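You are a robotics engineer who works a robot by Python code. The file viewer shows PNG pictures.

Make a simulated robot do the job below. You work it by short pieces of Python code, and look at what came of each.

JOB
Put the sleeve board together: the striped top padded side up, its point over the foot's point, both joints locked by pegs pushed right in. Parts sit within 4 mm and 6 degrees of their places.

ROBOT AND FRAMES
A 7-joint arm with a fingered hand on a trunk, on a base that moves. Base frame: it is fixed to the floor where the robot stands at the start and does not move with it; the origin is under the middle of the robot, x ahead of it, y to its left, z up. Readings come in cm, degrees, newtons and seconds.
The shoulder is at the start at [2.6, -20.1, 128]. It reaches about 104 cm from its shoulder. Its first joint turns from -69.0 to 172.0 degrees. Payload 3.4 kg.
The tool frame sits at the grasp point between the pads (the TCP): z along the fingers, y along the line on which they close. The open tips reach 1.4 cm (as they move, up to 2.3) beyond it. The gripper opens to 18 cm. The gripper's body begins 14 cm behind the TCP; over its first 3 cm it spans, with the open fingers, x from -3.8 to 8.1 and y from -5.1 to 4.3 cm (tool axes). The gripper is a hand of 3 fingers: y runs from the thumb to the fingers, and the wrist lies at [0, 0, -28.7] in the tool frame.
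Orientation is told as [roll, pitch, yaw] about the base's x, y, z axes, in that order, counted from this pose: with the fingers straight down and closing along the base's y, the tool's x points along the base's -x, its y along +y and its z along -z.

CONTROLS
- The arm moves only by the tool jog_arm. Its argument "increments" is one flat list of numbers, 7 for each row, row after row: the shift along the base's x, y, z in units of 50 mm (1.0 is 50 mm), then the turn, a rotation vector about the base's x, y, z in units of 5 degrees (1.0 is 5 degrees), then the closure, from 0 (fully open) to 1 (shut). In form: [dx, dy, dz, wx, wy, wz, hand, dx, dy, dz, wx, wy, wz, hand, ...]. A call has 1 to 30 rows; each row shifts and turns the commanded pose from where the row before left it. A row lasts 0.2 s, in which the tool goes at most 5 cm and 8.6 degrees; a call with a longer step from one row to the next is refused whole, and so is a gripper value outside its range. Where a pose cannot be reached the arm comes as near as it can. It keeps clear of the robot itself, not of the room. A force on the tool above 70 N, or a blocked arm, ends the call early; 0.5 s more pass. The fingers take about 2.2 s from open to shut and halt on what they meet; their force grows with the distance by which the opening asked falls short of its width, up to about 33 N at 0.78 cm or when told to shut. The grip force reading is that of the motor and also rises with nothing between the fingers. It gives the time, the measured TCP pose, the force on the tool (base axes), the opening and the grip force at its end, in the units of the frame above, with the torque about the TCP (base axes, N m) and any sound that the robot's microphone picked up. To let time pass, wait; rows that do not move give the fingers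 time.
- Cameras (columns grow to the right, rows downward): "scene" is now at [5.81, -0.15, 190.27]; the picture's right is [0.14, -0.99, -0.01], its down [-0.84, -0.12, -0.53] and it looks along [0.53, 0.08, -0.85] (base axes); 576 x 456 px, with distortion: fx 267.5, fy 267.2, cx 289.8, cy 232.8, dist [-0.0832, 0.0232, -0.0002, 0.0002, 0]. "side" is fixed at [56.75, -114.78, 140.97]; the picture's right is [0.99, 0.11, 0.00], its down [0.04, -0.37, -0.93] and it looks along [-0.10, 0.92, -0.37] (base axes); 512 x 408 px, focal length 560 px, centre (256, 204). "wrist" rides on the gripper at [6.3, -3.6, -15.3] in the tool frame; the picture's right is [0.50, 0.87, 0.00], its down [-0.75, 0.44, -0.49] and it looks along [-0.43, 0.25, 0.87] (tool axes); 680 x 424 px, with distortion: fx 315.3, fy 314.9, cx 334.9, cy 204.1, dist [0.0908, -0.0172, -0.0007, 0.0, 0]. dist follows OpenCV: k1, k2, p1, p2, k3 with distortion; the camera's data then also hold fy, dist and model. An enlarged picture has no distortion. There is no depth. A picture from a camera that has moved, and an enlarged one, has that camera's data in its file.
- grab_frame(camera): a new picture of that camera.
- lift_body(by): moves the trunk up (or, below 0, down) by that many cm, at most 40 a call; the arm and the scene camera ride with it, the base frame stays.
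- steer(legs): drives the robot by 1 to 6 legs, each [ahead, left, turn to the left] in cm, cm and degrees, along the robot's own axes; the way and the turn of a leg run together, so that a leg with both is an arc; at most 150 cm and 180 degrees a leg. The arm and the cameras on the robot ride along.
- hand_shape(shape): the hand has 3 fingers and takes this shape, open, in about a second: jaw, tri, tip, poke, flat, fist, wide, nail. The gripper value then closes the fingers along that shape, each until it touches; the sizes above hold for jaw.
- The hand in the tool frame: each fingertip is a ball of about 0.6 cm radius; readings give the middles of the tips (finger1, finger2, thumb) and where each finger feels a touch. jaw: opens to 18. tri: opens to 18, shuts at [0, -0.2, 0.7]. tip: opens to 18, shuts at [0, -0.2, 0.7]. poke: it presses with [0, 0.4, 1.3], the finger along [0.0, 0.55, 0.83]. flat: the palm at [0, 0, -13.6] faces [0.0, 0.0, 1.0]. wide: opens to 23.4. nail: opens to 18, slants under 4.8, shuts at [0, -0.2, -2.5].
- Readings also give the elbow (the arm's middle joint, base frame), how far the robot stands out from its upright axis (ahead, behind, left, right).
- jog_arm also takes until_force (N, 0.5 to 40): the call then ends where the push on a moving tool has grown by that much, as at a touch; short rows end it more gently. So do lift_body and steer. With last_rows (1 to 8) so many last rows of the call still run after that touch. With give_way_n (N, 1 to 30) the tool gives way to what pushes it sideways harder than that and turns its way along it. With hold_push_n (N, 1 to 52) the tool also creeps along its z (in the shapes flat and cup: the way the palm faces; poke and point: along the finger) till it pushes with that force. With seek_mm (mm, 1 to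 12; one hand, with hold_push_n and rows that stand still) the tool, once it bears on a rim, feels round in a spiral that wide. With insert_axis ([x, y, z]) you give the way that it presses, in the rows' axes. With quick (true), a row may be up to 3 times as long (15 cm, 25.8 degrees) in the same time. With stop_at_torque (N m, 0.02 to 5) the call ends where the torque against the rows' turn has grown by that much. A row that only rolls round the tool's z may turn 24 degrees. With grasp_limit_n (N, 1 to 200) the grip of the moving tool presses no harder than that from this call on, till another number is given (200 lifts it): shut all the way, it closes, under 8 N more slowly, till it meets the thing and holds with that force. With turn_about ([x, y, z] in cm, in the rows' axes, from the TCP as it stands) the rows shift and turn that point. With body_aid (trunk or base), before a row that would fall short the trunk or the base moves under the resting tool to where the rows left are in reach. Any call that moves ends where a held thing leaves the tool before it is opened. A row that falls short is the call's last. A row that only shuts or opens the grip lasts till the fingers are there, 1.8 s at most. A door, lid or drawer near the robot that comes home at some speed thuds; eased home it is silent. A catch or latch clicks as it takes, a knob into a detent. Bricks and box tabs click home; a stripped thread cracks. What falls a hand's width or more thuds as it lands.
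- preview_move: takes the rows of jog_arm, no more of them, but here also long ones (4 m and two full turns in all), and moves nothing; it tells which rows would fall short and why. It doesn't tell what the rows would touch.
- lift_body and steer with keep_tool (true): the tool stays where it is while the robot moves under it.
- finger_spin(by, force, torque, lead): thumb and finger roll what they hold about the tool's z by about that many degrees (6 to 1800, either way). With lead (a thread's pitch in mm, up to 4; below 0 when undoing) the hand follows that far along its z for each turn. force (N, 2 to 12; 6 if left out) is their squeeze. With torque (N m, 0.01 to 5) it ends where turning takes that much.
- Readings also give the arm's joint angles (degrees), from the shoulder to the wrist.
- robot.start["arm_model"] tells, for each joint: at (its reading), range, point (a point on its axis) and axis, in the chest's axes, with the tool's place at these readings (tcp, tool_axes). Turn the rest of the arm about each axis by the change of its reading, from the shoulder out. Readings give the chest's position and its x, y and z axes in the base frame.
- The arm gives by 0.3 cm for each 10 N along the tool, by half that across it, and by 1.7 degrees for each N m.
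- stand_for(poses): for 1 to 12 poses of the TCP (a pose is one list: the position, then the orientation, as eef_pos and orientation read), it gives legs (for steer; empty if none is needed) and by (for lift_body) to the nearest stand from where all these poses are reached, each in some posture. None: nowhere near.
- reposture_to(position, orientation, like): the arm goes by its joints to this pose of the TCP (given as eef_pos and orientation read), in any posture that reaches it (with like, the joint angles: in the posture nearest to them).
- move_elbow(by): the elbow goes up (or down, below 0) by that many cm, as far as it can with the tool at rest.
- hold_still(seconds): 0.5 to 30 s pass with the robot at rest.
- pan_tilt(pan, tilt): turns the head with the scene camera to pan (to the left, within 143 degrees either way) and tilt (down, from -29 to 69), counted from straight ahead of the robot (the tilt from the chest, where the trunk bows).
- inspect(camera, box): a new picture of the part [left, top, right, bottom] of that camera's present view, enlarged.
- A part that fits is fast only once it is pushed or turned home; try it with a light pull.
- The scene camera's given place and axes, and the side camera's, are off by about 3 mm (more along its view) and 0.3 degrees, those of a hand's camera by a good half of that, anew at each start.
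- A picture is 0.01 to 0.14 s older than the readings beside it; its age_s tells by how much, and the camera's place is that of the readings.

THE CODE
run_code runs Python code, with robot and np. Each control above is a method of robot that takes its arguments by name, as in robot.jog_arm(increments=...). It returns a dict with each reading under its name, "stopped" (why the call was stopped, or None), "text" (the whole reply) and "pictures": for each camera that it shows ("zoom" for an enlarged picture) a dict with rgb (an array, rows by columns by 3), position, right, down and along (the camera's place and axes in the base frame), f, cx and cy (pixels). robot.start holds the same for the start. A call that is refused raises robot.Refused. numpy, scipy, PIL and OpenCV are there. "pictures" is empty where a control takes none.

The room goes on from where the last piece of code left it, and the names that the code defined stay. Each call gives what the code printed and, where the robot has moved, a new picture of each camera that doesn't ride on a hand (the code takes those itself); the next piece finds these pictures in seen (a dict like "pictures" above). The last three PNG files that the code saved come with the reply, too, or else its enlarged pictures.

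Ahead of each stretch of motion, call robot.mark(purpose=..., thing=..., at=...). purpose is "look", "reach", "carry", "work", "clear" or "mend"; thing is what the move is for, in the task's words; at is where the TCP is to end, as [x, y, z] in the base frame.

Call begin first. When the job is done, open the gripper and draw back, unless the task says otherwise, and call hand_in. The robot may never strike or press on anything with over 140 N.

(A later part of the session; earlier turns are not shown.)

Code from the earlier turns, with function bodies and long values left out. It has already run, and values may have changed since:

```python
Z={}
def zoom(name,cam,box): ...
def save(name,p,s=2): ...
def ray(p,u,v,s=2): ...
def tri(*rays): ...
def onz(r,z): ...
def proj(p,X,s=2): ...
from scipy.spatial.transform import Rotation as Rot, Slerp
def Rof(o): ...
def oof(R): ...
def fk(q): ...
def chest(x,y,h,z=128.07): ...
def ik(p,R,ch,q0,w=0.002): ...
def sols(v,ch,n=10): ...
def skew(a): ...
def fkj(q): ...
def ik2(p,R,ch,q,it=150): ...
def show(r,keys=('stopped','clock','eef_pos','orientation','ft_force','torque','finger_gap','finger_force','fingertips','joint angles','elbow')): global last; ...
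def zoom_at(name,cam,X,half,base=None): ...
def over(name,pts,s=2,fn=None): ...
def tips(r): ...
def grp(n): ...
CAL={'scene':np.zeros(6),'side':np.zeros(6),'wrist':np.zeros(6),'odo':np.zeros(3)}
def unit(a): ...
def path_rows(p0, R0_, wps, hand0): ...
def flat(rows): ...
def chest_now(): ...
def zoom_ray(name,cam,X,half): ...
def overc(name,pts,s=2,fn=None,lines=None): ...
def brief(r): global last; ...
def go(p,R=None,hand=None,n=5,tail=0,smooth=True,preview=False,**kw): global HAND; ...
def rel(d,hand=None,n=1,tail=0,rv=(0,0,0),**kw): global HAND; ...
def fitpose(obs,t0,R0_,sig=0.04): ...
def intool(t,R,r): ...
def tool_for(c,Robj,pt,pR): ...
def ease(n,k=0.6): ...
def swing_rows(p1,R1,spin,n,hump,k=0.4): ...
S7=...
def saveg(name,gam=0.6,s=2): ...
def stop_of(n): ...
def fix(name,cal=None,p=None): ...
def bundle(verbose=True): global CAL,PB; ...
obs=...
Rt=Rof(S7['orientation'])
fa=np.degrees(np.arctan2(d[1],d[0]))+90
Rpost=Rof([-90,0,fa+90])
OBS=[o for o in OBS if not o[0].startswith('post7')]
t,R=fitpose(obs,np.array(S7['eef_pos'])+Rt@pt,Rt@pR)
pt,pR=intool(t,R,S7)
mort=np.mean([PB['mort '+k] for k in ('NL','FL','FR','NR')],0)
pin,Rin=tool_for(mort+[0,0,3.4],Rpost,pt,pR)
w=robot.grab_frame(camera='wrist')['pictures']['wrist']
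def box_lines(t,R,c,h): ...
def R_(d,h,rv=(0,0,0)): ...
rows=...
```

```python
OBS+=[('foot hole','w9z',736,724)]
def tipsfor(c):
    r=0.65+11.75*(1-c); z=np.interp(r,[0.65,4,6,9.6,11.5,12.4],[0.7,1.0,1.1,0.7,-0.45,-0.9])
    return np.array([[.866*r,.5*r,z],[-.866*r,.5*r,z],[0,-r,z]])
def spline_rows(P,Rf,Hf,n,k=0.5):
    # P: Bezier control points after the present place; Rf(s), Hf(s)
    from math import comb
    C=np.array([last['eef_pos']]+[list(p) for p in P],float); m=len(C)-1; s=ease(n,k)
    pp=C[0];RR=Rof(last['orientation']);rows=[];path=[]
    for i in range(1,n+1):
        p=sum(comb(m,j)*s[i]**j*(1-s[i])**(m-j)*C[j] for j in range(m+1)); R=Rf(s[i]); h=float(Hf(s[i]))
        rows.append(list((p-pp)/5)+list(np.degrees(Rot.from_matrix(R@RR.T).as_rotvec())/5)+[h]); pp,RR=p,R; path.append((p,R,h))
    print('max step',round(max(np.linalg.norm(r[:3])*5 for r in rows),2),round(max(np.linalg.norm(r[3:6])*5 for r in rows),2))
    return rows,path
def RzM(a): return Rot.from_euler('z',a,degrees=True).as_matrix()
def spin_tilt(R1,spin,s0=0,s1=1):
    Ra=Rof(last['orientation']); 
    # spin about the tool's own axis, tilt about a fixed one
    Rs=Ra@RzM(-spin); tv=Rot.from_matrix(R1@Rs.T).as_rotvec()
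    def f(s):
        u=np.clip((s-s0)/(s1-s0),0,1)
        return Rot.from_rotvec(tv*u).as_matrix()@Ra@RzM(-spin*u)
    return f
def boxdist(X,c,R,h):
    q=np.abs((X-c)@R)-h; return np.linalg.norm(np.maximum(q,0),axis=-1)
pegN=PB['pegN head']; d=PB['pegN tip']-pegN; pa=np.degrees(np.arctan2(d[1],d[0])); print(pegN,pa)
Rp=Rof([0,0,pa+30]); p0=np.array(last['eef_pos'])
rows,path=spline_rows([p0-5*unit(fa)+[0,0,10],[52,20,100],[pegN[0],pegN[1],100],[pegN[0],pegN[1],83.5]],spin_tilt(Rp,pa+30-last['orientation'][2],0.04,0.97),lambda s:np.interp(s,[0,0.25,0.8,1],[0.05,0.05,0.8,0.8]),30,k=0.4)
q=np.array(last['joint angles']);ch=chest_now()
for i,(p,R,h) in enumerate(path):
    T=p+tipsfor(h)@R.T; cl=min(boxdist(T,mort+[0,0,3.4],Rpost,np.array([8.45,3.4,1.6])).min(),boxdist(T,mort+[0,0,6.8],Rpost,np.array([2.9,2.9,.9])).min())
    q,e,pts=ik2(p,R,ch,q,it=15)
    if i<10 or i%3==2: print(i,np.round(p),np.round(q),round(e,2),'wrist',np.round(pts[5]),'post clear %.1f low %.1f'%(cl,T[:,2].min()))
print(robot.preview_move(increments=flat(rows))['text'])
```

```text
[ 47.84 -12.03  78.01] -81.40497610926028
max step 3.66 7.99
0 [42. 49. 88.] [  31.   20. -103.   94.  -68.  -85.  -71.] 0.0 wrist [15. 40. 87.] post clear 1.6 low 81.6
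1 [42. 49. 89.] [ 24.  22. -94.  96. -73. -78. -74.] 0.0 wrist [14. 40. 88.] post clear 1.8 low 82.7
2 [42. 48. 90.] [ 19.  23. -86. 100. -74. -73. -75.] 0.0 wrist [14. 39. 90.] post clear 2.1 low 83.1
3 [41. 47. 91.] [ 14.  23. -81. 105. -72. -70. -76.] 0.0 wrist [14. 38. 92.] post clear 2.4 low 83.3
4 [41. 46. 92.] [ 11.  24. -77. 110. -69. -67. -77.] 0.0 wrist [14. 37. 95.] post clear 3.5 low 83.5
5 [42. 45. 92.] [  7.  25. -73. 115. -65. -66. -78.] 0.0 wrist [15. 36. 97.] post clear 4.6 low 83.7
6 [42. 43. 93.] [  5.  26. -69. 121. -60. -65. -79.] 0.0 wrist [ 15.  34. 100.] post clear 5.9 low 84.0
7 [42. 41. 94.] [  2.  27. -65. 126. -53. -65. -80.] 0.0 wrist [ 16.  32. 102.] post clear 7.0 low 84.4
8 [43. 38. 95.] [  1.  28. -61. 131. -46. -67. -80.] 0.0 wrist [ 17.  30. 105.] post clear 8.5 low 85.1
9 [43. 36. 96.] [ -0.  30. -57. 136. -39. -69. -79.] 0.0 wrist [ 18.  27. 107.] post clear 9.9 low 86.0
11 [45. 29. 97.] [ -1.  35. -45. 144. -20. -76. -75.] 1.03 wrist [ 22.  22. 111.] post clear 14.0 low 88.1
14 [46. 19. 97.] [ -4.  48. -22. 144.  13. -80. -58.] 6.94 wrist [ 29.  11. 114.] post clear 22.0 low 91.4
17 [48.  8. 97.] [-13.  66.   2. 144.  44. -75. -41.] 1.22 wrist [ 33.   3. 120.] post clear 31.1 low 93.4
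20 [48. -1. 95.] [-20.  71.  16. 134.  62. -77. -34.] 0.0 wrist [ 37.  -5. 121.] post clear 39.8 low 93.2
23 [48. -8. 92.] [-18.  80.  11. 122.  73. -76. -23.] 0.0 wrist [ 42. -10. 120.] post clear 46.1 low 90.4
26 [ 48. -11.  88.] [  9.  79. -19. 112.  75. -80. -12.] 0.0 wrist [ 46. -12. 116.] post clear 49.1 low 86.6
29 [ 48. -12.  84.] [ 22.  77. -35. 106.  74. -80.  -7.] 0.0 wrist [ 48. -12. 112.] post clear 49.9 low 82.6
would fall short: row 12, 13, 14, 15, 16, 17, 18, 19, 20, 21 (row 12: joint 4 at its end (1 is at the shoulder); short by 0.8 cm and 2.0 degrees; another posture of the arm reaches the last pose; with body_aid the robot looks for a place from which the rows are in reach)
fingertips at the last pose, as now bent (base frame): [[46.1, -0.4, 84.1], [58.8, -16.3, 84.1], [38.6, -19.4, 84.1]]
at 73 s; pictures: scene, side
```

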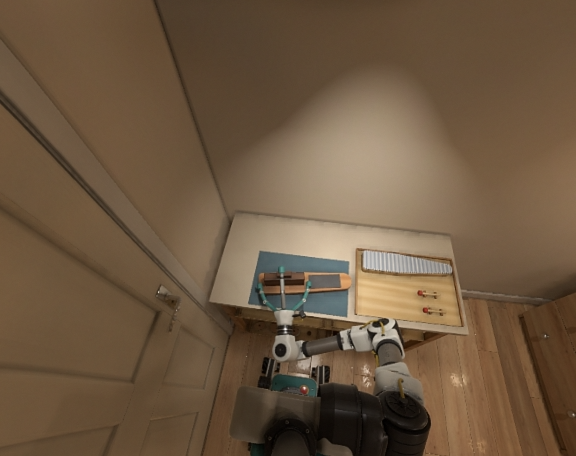

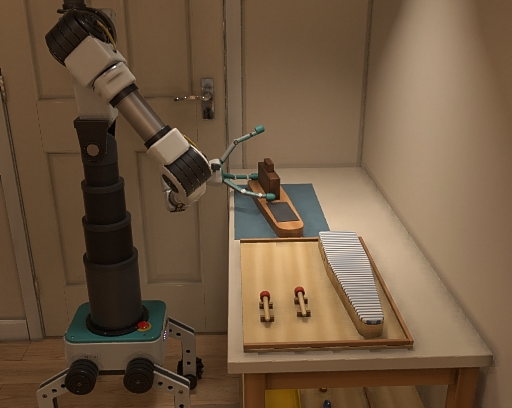

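```python
rows,path=spline_rows([p0-7*unit(fa)+[0,0,11],[74,26,94],[pegN[0]+6,pegN[1]+2,94],[pegN[0],pegN[1],83.0]],spin_tilt(Rp,pa+30-last['orientation'][2],0.04,0.97),lambda s:np.interp(s,[0,0.25,0.8,1],[0.05,0.05,0.8,0.8]),30,k=0.4)
q=np.array(last['joint angles']); mn=9
for i,(p,R,h) in enumerate(path):
    T=p+tipsfor(h)@R.T; cl=min(boxdist(T,mort+[0,0,3.4],Rpost,np.array([8.45,3.4,1.6])).min(),boxdist(T,mort+[0,0,6.8],Rpost,np.array([2.9,2.9,.9])).min()); mn=min(mn,cl)
    q,e,pts=ik2(p,R,ch,q,it=15)
    if i<10 or i%3==2: print(i,np.round(p),np.round(q),round(e,2),'wrist',np.round(pts[5]),'post clear %.1f low %.1f'%(cl,T[:,2].min()))
pv=robot.preview_move(increments=flat(rows))['text']; print(pv)
if pv.startswith('every') and mn>1.5:
    robot.mark(purpose='reach',thing='first peg',at=list(pegN+[0,0,0.8]))
    brief(robot.jog_arm(increments=flat(rows))); HAND=0.8
    w=robot.grab_frame(camera='wrist')['pictures']['wrist']; Z['w11']=w
    zoom_at('w11z','wrist',pegN+2*unit(pa),130,w); overc('w11z',list(PB.values())+list(tips(last)))
    zoom_at('d11','side',pegN+[0,0,4],45); overc('d11',list(PB.values())+list(tips(last)))
    zoom_at('s11','scene',mort+[0,0,5],32); overc('s11',PB.values())
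```

```text
max step 3.63 7.99
0 [42. 49. 88.] [  31.   20. -103.   94.  -68.  -85.  -71.] 0.0 wrist [15. 40. 87.] post clear 1.6 low 81.7
1 [42. 49. 89.] [ 24.  22. -93.  96. -73. -78. -74.] 0.0 wrist [14. 40. 88.] post clear 1.8 low 82.8
2 [42. 48. 90.] [ 19.  23. -86. 100. -73. -73. -75.] 0.0 wrist [14. 39. 90.] post clear 2.0 low 83.2
3 [42. 48. 91.] [ 15.  23. -81. 105. -72. -69. -76.] 0.0 wrist [15. 38. 92.] post clear 1.9 low 83.3
4 [43. 47. 91.] [ 12.  24. -76. 109. -68. -66. -77.] 0.0 wrist [15. 38. 95.] post clear 2.9 low 83.3
5 [43. 45. 92.] [  9.  24. -72. 113. -63. -65. -77.] 0.0 wrist [17. 36. 97.] post clear 3.6 low 83.4
6 [45. 44. 93.] [  8.  25. -68. 117. -57. -64. -78.] 0.0 wrist [18. 35. 99.] post clear 4.4 low 83.4
7 [46. 42. 93.] [  7.  26. -64. 121. -50. -64. -79.] 0.0 wrist [ 20.  33. 101.] post clear 5.2 low 83.5
8 [47. 40. 94.] [  6.  27. -60. 125. -42. -65. -79.] 0.0 wrist [ 22.  31. 103.] post clear 6.7 low 83.8
9 [49. 37. 94.] [  7.  28. -55. 128. -33. -66. -78.] 0.0 wrist [ 24.  29. 105.] post clear 8.0 low 84.3
11 [52. 31. 94.] [  8.  33. -45. 133. -14. -71. -73.] 0.0 wrist [ 29.  24. 109.] post clear 11.8 low 85.6
14 [56. 21. 94.] [ 11.  43. -31. 134.  15. -76. -61.] 0.0 wrist [ 36.  15. 114.] post clear 19.7 low 87.9
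17 [57. 11. 93.] [ 13.  57. -22. 129.  40. -75. -46.] 0.0 wrist [ 41.   6. 116.] post clear 29.0 low 89.2
20 [56.  1. 91.] [ 15.  70. -22. 121.  59. -73. -33.] 0.0 wrist [ 45.  -2. 117.] post clear 38.0 low 89.2
23 [53. -6. 89.] [ 19.  77. -28. 114.  70. -74. -23.] 0.0 wrist [ 47.  -8. 117.] post clear 45.0 low 87.2
26 [ 50. -10.  86.] [ 25.  78. -36. 108.  75. -78. -12.] 0.0 wrist [ 48. -11. 114.] post clear 48.6 low 84.7
29 [ 48. -12.  83.] [ 29.  78. -45. 105.  76. -77.  -6.] 0.0 wrist [ 48. -12. 112.] post clear 49.9 low 82.1
every row is in reach
fingertips at the last pose, as now bent (base frame): [[46.0, -0.3, 83.6], [58.8, -16.3, 83.6], [38.6, -19.4, 83.6]]
clock: 79.2 | eef_pos: [47.66, -11.99, 82.81] | orientation: [-0.1, 0.3, -51.3] | ft_force: [1.1, -0.5, 0.4] | torque: [0.01, -0.02, -0.03] | finger_gap: 4.78 | finger_force: 0.0 | fingertips: [[2.55, 1.42, 0.62], [-2.6, 1.45, 0.7], [-0.06, -3.03, 0.68]] | joint angles: [53.8, 81.2, -73.8, 107.0, 78.3, -72.0, -3.4] | elbow: [14.54, -22.95, 123.39] | joints allow a turn about the tool's z of: [170.0, -160.0]
at 79 s; pictures: scene, side, w11z.png, d11.png, s11.png
```

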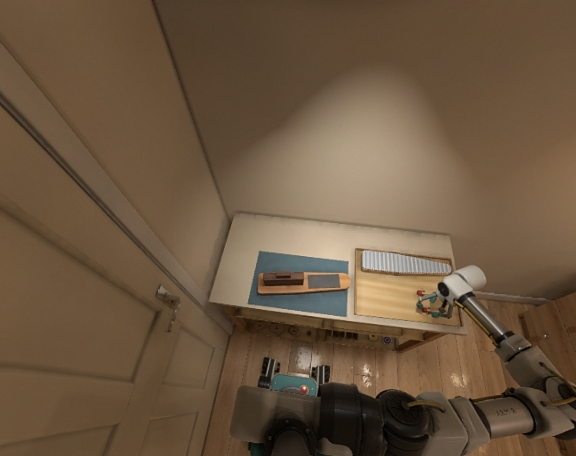

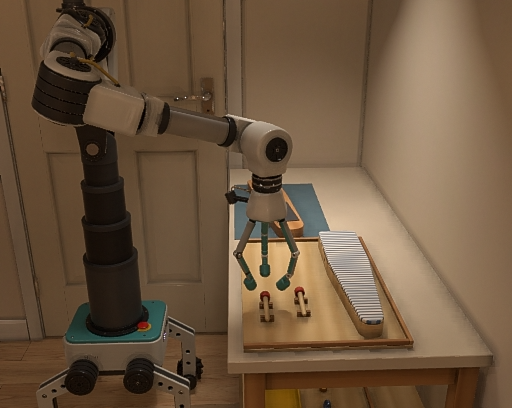

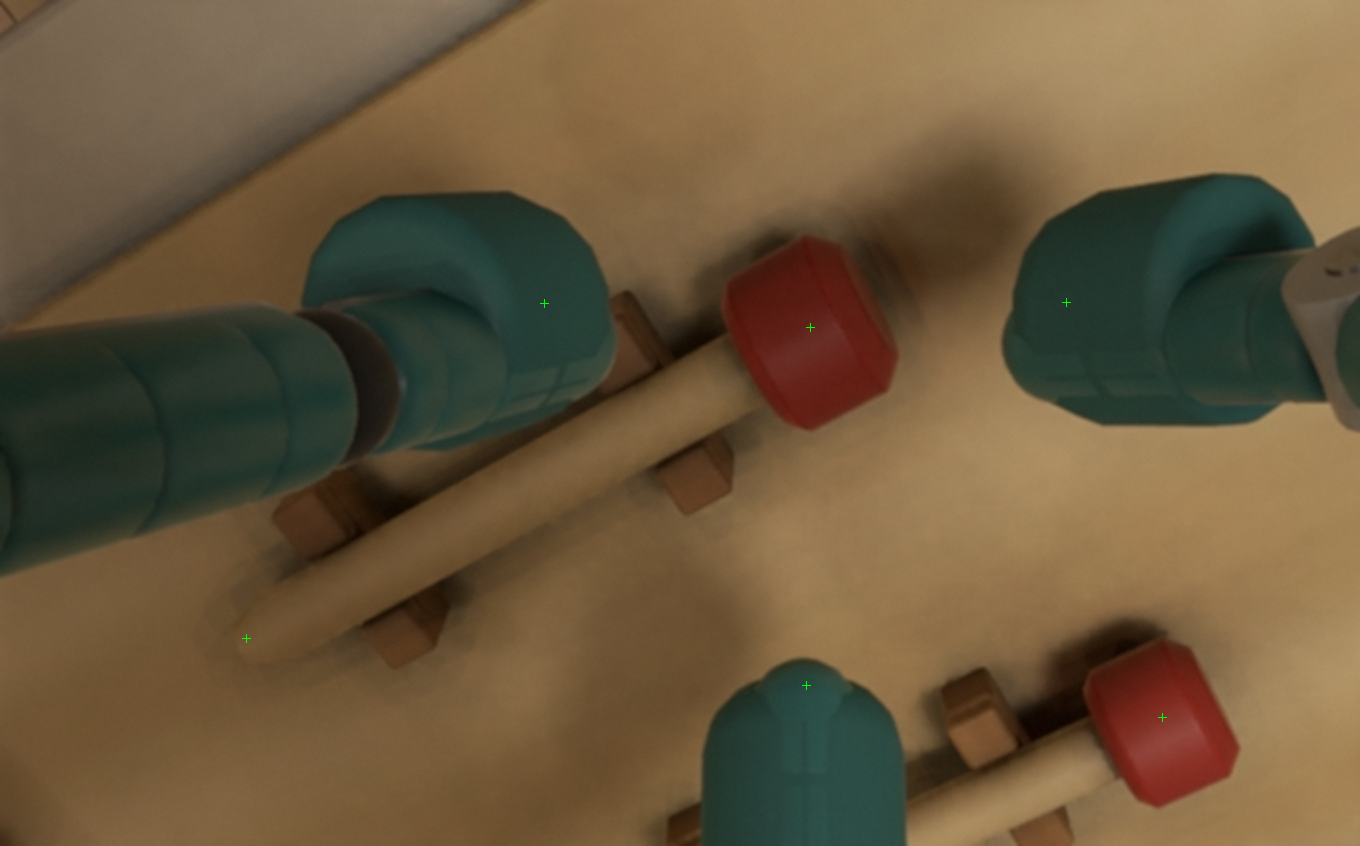

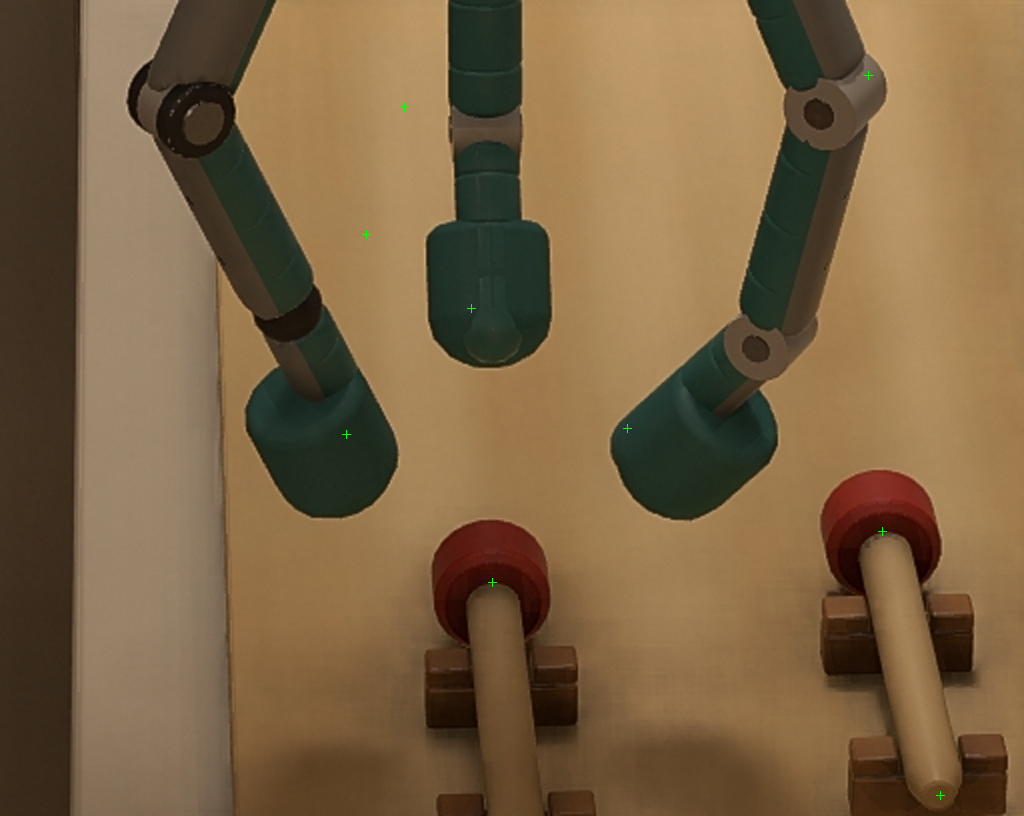

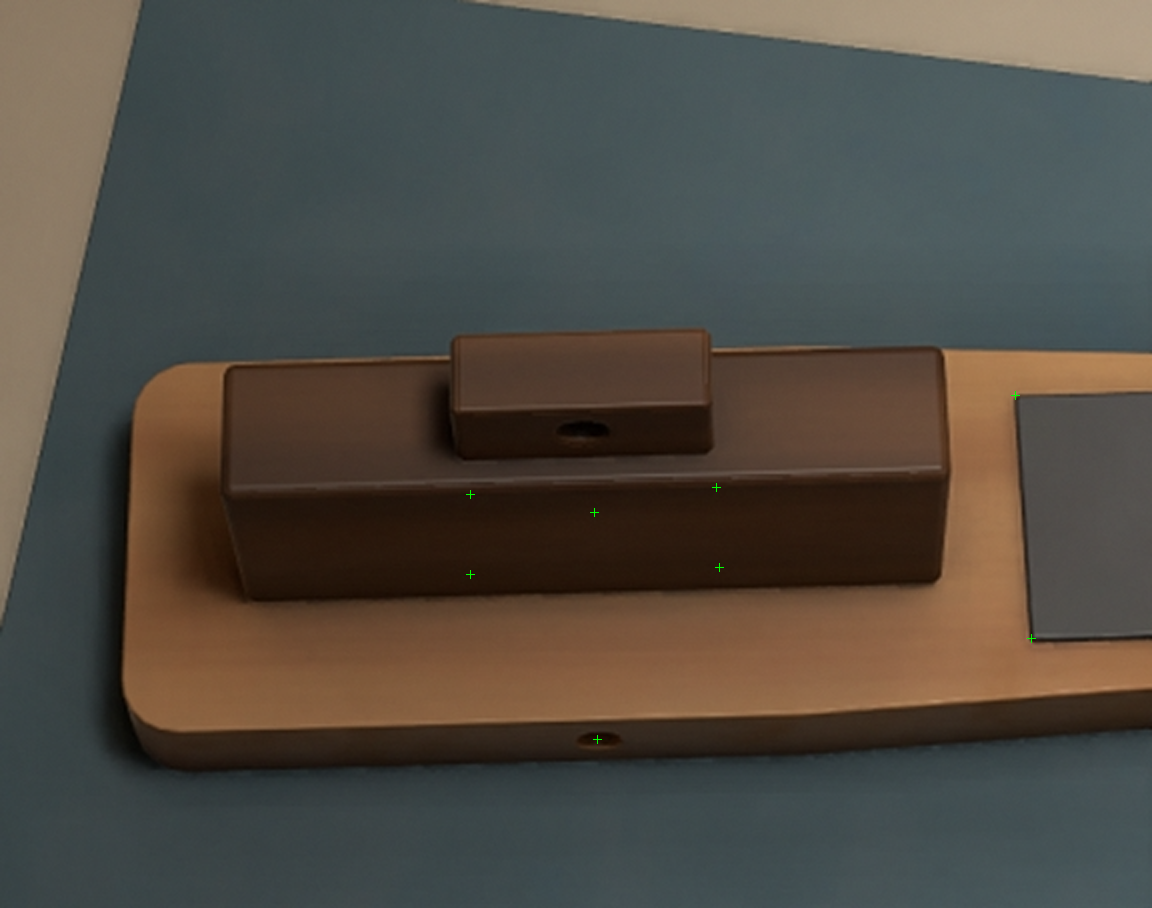

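```python
r=robot.grab_frame(camera='wrist'); print(r.keys()); w=r['pictures']['wrist']
CT=np.array([[0.50,0.87,0.0],[-0.75,0.44,-0.49],[-0.43,0.25,0.87]]).T
ws=robot.start['pictures']['wrist']; Rs=Rof(robot.start['orientation'])
def camM(p):
    M=np.array([p['right'],p['down'],p['along']]).T; U,_,Vt=np.linalg.svd(M); return U@Vt
CT=Rs.T@camM(ws); CP=Rs.T@(ws['position']-np.array(robot.start['eef_pos'])); print(CT,CP)
def pose_from_cam(w):
    R=camM(w)@CT.T; return w['position']-R@CP,R
pp,RR=pose_from_cam(w); print(pp,oof(RR))
T=pp+np.array(last['fingertips'])@RR.T
zoom_at('d11b','side',pp+[0,0,-1.5],30); overc('d11b',T)
zoom_at('s11b','scene',pp+[0,0,-1.5],20); overc('s11b',list(T)+[pegN])
overc('w11z',T)
```

```text
dict_keys(['stopped', 'text', 'taken', 'pictures'])
[[ 0.5  -0.75 -0.43]
 [ 0.87  0.44  0.24]
 [ 0.   -0.49  0.87]] [  6.28  -3.62 -15.18]
[ 47.96 -12.23  82.82] [ -0.01   0.24 -51.3 ]
at 79 s; pictures: d11b.png, s11b.png, w11z.png
```

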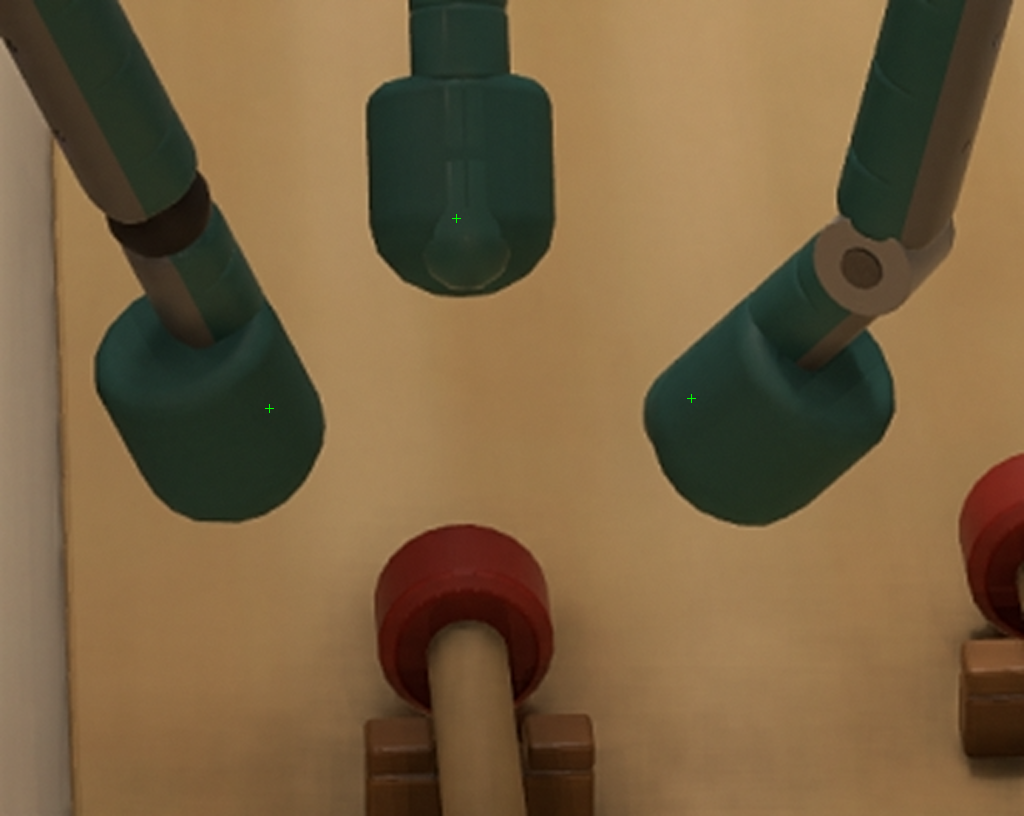

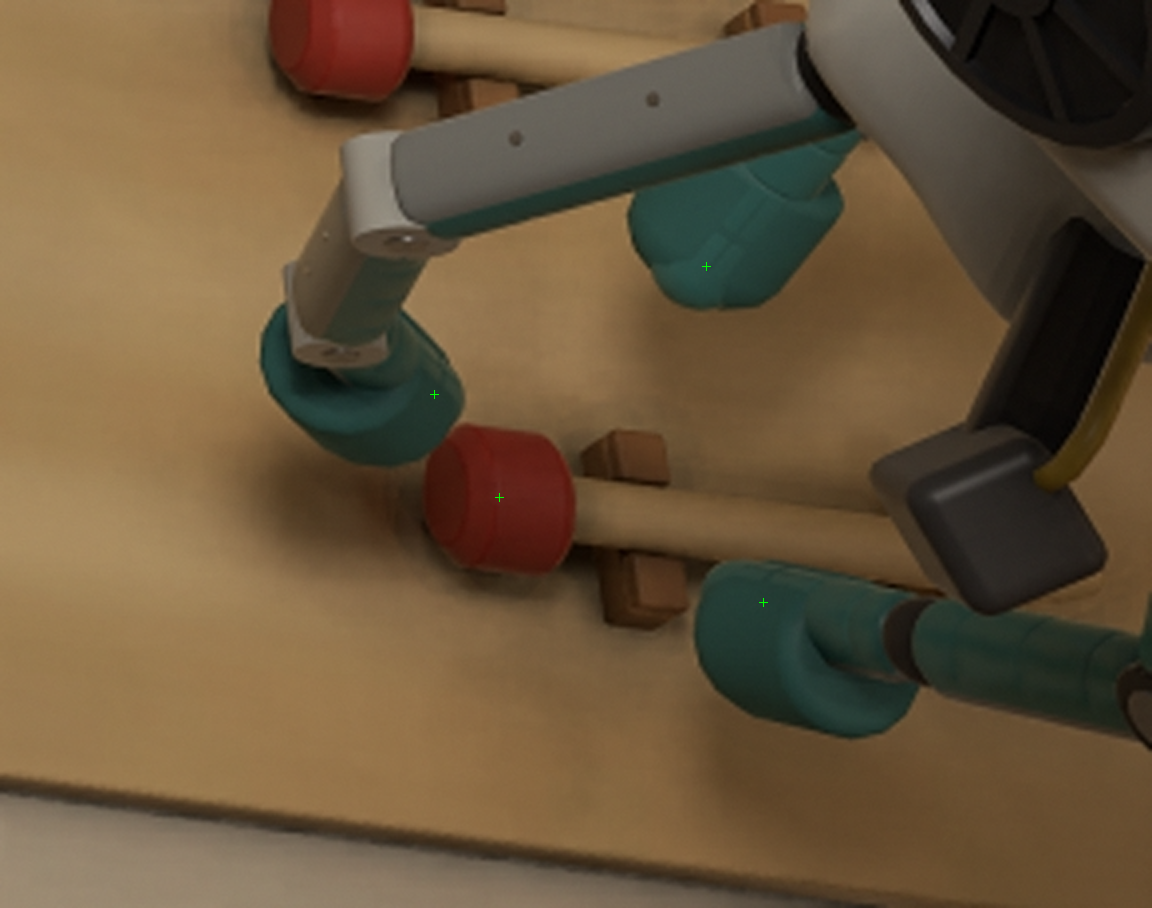

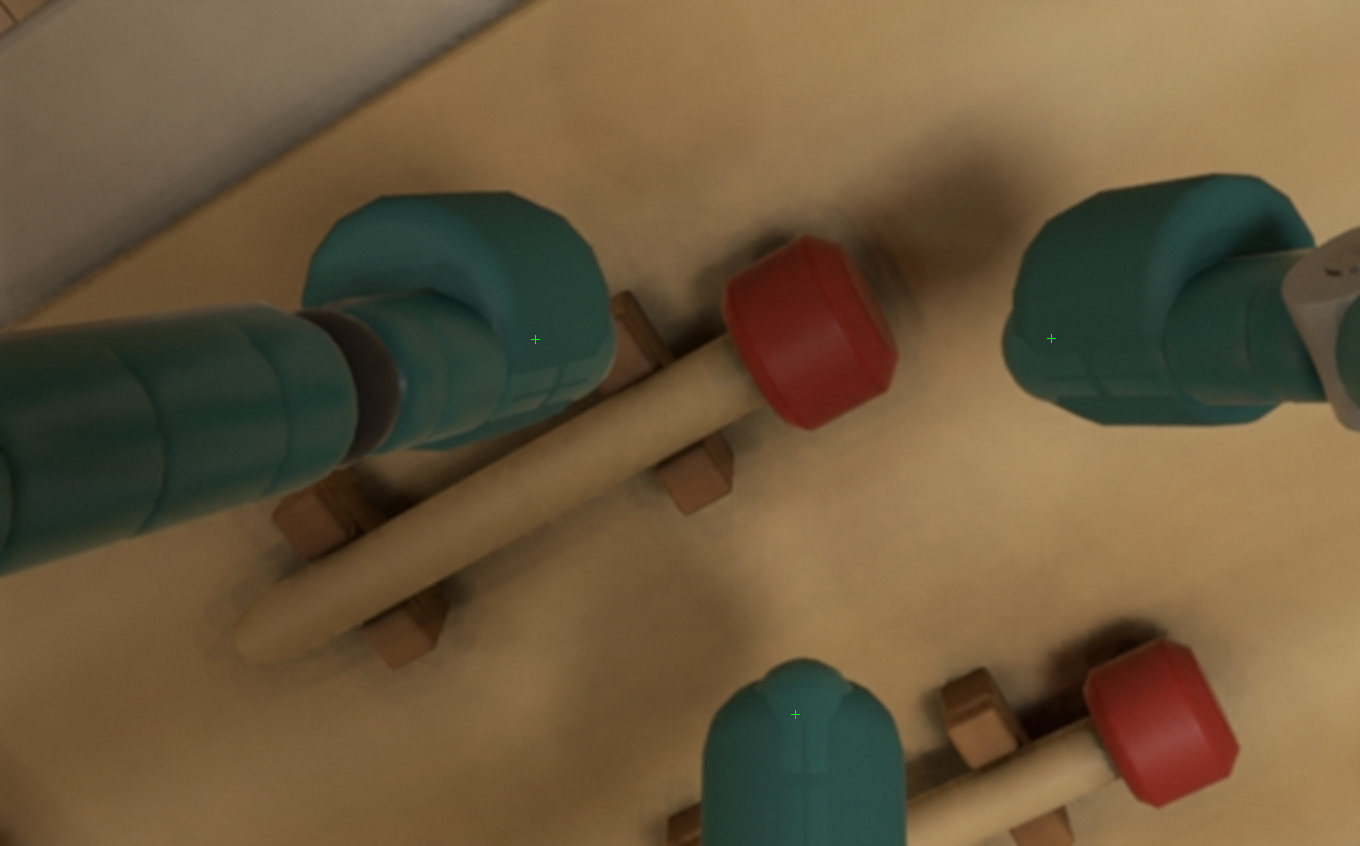

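```python
def settle_pose():
    global last
    w=robot.grab_frame(camera='wrist')['pictures']['wrist']; pp,RR=pose_from_cam(w)
    last=dict(last); last['eef_pos']=list(pp); last['orientation']=list(oof(RR)); return w
settle_pose()
h=onz(ray(fix('w11z'),811,333),78.0); print(h,tri(ray(fix('w11z'),811,333),ray(fix('d11b'),464,620)))
gp=h-0.35*unit(pa); gp[2]=79.1
go(gp,Rp,n=4,until_force=3)
settle_pose(); print(last['eef_pos'])
zoom_at('d12','side',pegN+[0,0,1],30); overc('d12',[pegN]+list(tips(last)))
zoom_ray('w12','wrist',pegN+2*unit(pa),130); overc('w12',[pegN]+list(tips(last)))
```

```text
[ 47.92 -12.05  78.  ] (array([ 47.87, -12.06,  78.03]), [0.04, 0.04])
clock: 81.2 | eef_pos: [47.84, -11.47, 79.2] | orientation: [-0.3, -0.1, -51.3] | ft_force: [0.5, 0.3, -0.2] | torque: [0.0, -0.02, 0.0] | finger_gap: 4.78 | finger_force: 0.1 | fingertips: [[2.55, 1.42, 0.62], [-2.6, 1.45, 0.7], [-0.06, -3.03, 0.68]] | joint angles: [50.9, 78.8, -75.3, 105.0, 75.2, -68.6, -2.2] | elbow: [15.23, -22.45, 122.1] | joints allow a turn about the tool's z of: [170.0, -170.0]
[np.float64(47.83191567360436), np.float64(-11.638025616209111), np.float64(79.24020391503481)]
at 81 s; pictures: scene, side, d12.png, w12.png
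```

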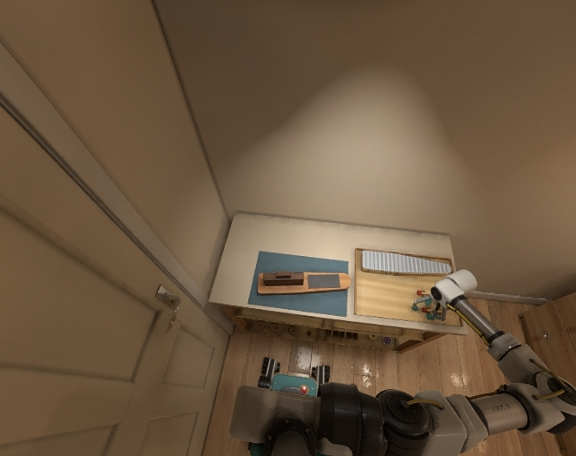

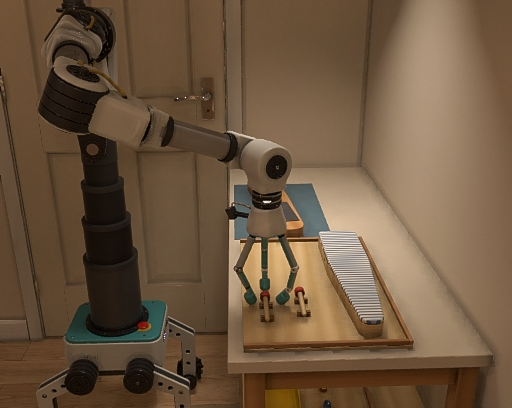

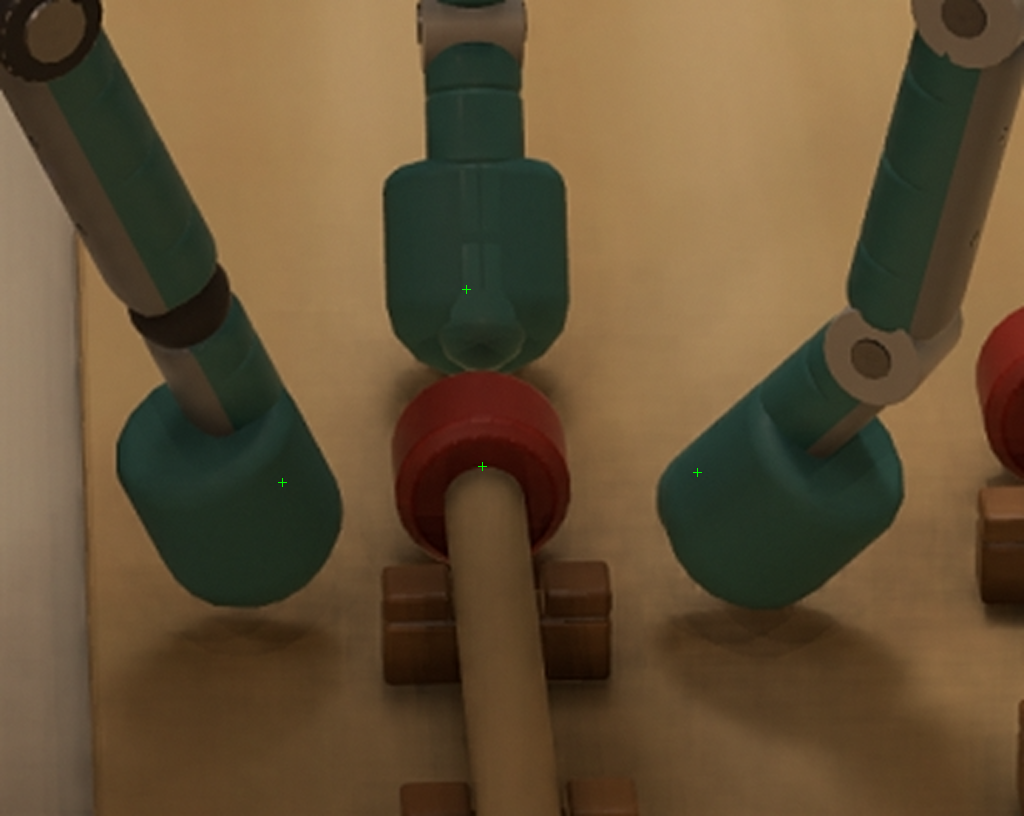

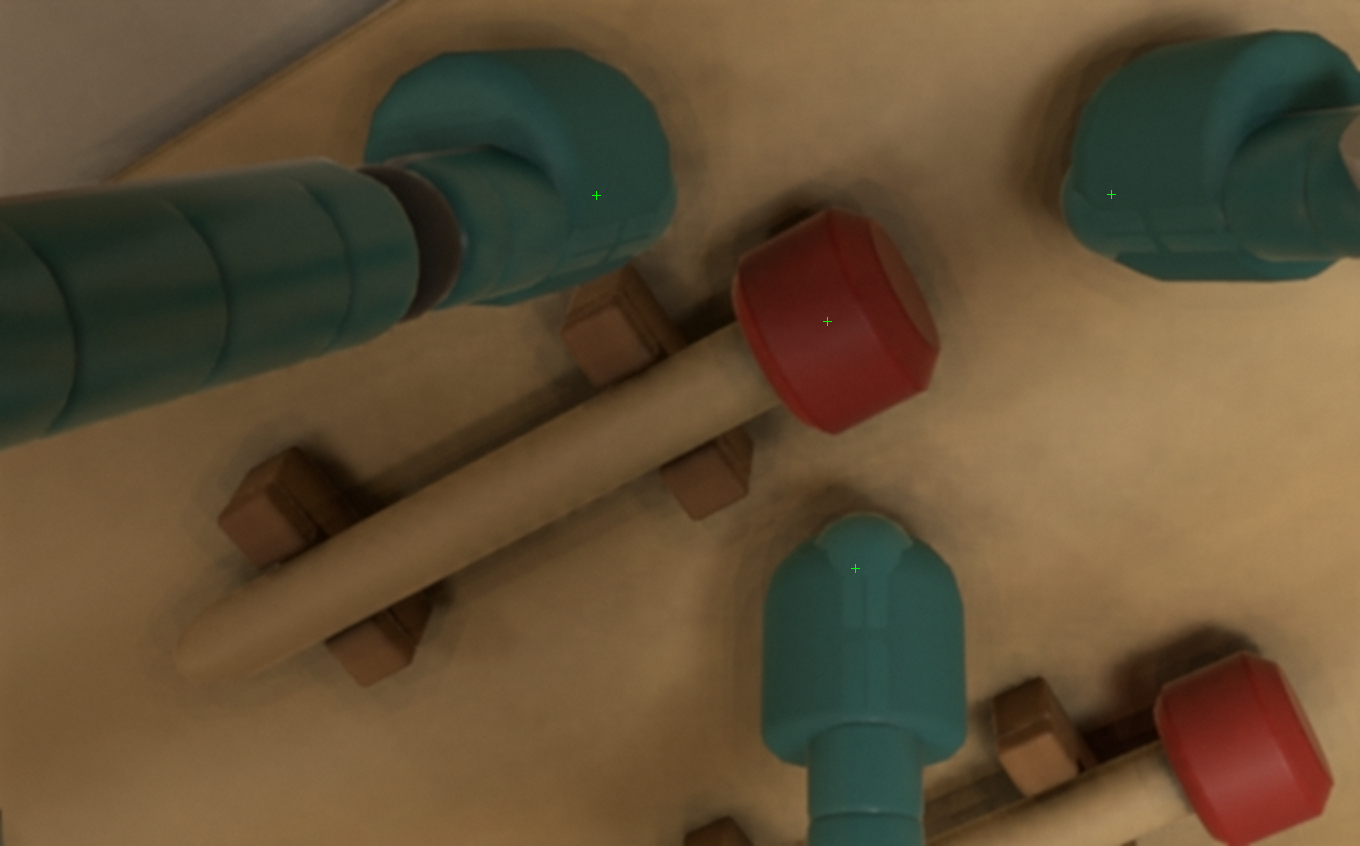

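```python
rel([0,-0.05,-0.05],hand=1.0,n=3,tail=1,grasp_limit_n=12)
settle_pose(); print(last['eef_pos'])
zoom_at('d12','side',pegN+[0,0,1],30); overc('d12',[pegN]+list(tips(last)))
zoom_ray('w12','wrist',pegN+2*unit(pa),130); overc('w12',[pegN,PB['pegN tip']]+list(tips(last)))
```

```text
clock: 83.2 | eef_pos: [47.81, -11.49, 79.21] | orientation: [-0.3, -0.2, -51.3] | ft_force: [-0.3, -0.1, 2.2] | torque: [-0.03, 0.01, 0.01] | finger_gap: 2.44 | finger_force: 12.2 | fingertips: [[1.27, 0.8, 0.56], [-1.1, 0.56, 0.37], [0.06, -1.24, 0.49]] | touch: [[1.02, 0.62, 0.59], [-0.73, 0.57, 0.63], [0.07, -1.07, 0.53]] | joint angles: [50.9, 78.9, -75.3, 105.0, 75.1, -68.6, -2.2] | elbow: [15.41, -22.21, 122.38] | joints allow a turn about the tool's z of: [170.0, -170.0]
[np.float64(47.806001141019344), np.float64(-11.658208607561967), np.float64(79.25000003346821)]
at 83 s; pictures: scene, side, d12.png, w12.png
```

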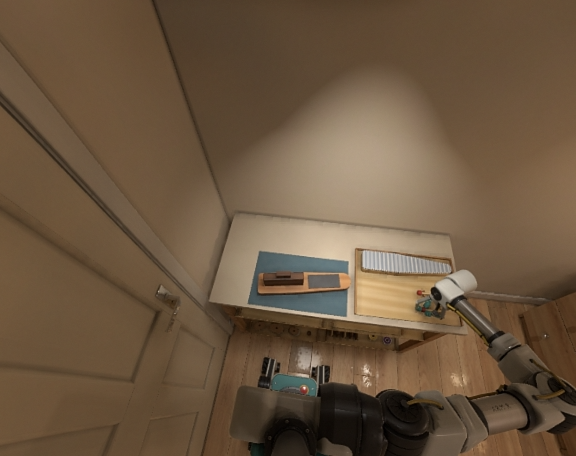

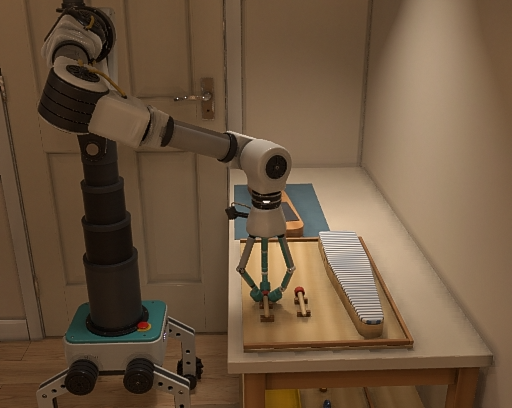

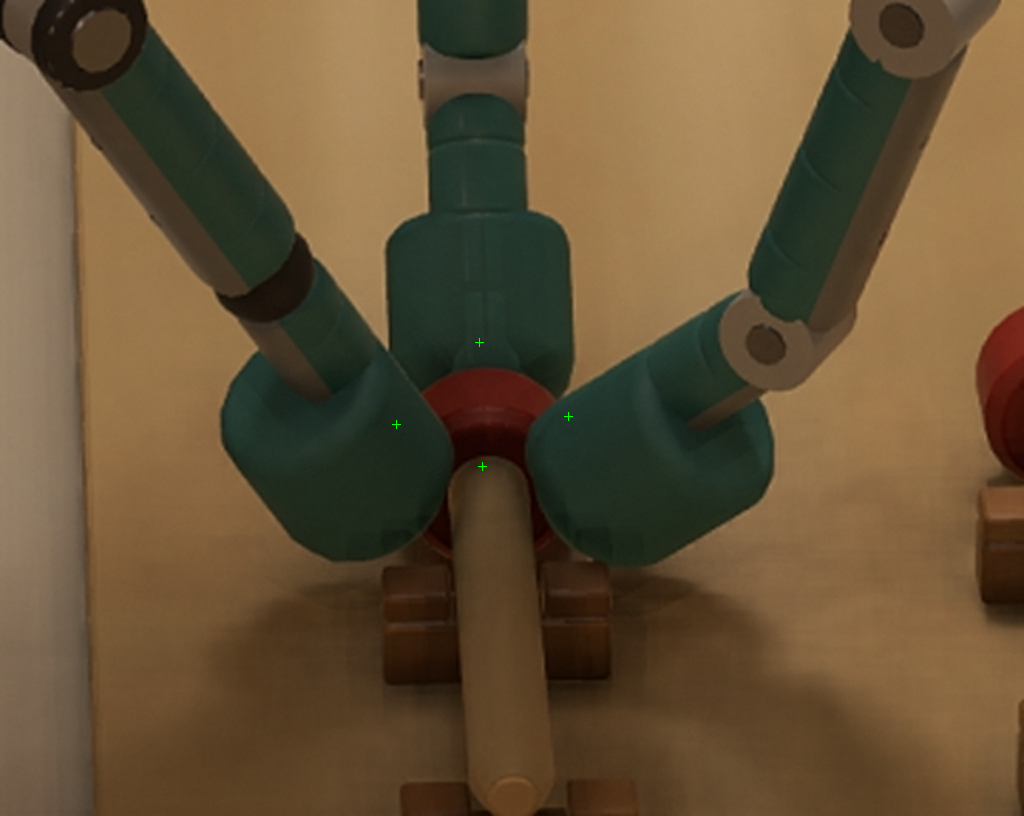

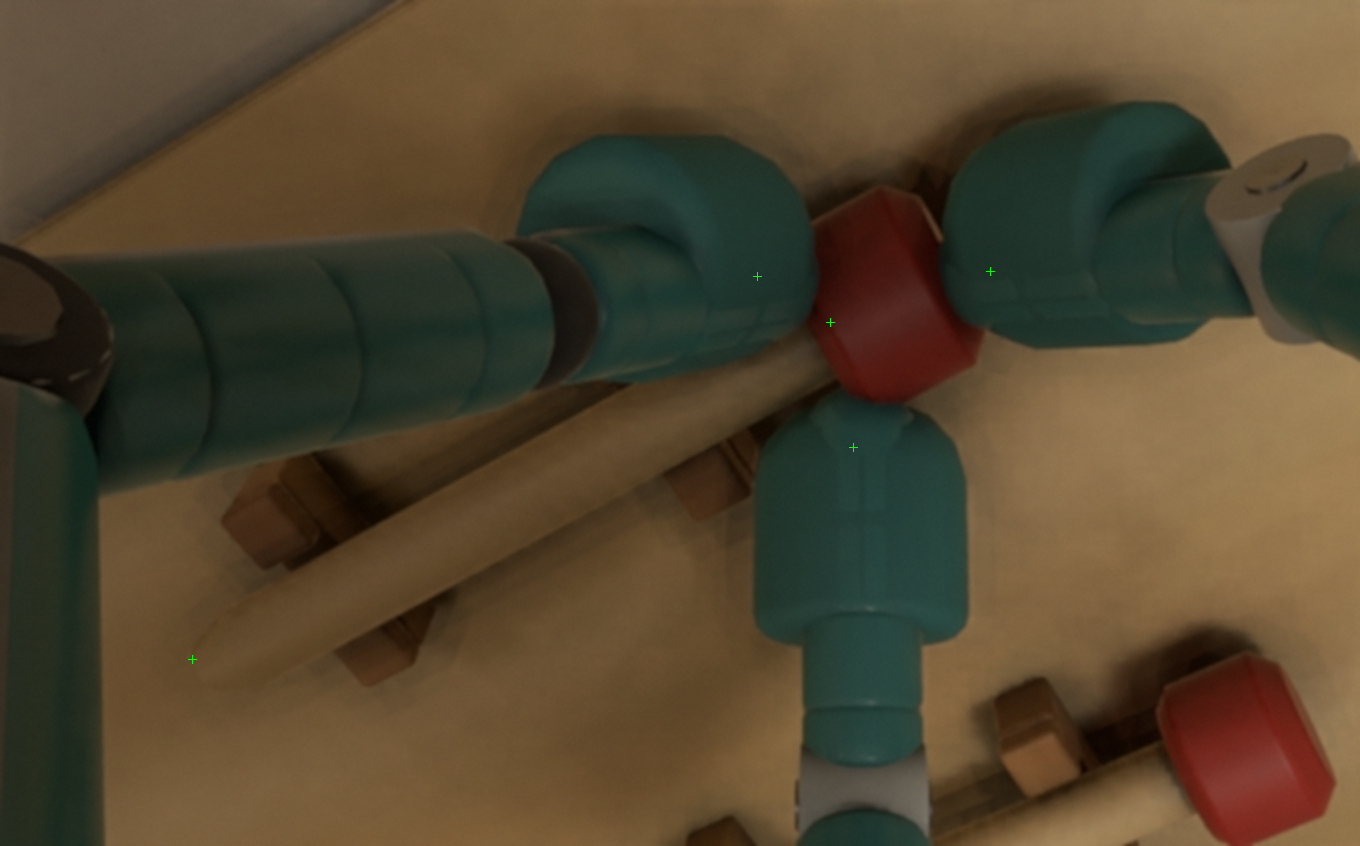

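```python
robot.mark(purpose='carry',thing='first peg',at=list(PB['foot hole']-9*unit(fa)+[0,0,1]))
rel([0,0,3.2],n=4,tail=1)
settle_pose(); print(last['eef_pos']); S13=dict(last)
pp=np.array(last['eef_pos'])
zoom_at('d13','side',pp+[0,-4,-1],35); save('d13',Z['d13'])
zoom_ray('w13','wrist',pp+3*unit(pa)+[0,0,-1],140); saveg('w13',0.7)
zoom_at('s13','scene',pp+[0,-4,-1],22); save('s13',Z['s13'])
```

```text
clock: 84.4 | eef_pos: [47.76, -11.57, 80.28] | orientation: [-0.3, -0.1, -51.3] | ft_force: [0.0, 0.2, 0.2] | torque: [0.0, 0.01, 0.01] | finger_gap: 0.36 | finger_force: 0.0 | fingertips: [[0.59, 0.28, 0.73], [-0.73, 0.39, 0.66], [-0.03, -1.02, 0.78]] | joint angles: [51.3, 79.6, -74.2, 106.0, 75.9, -69.9, -2.4] | elbow: [15.28, -22.38, 122.46] | joints allow a turn about the tool's z of: [170.0, -170.0] | stopped in row 4: the held thing left the tool; the commanded pose is now the measured one
[np.float64(47.707454968865285), np.float64(-11.596438233039297), np.float64(80.43061044709069)]
at 85 s; pictures: scene, side, d13.png, w13.png, s13.png
```

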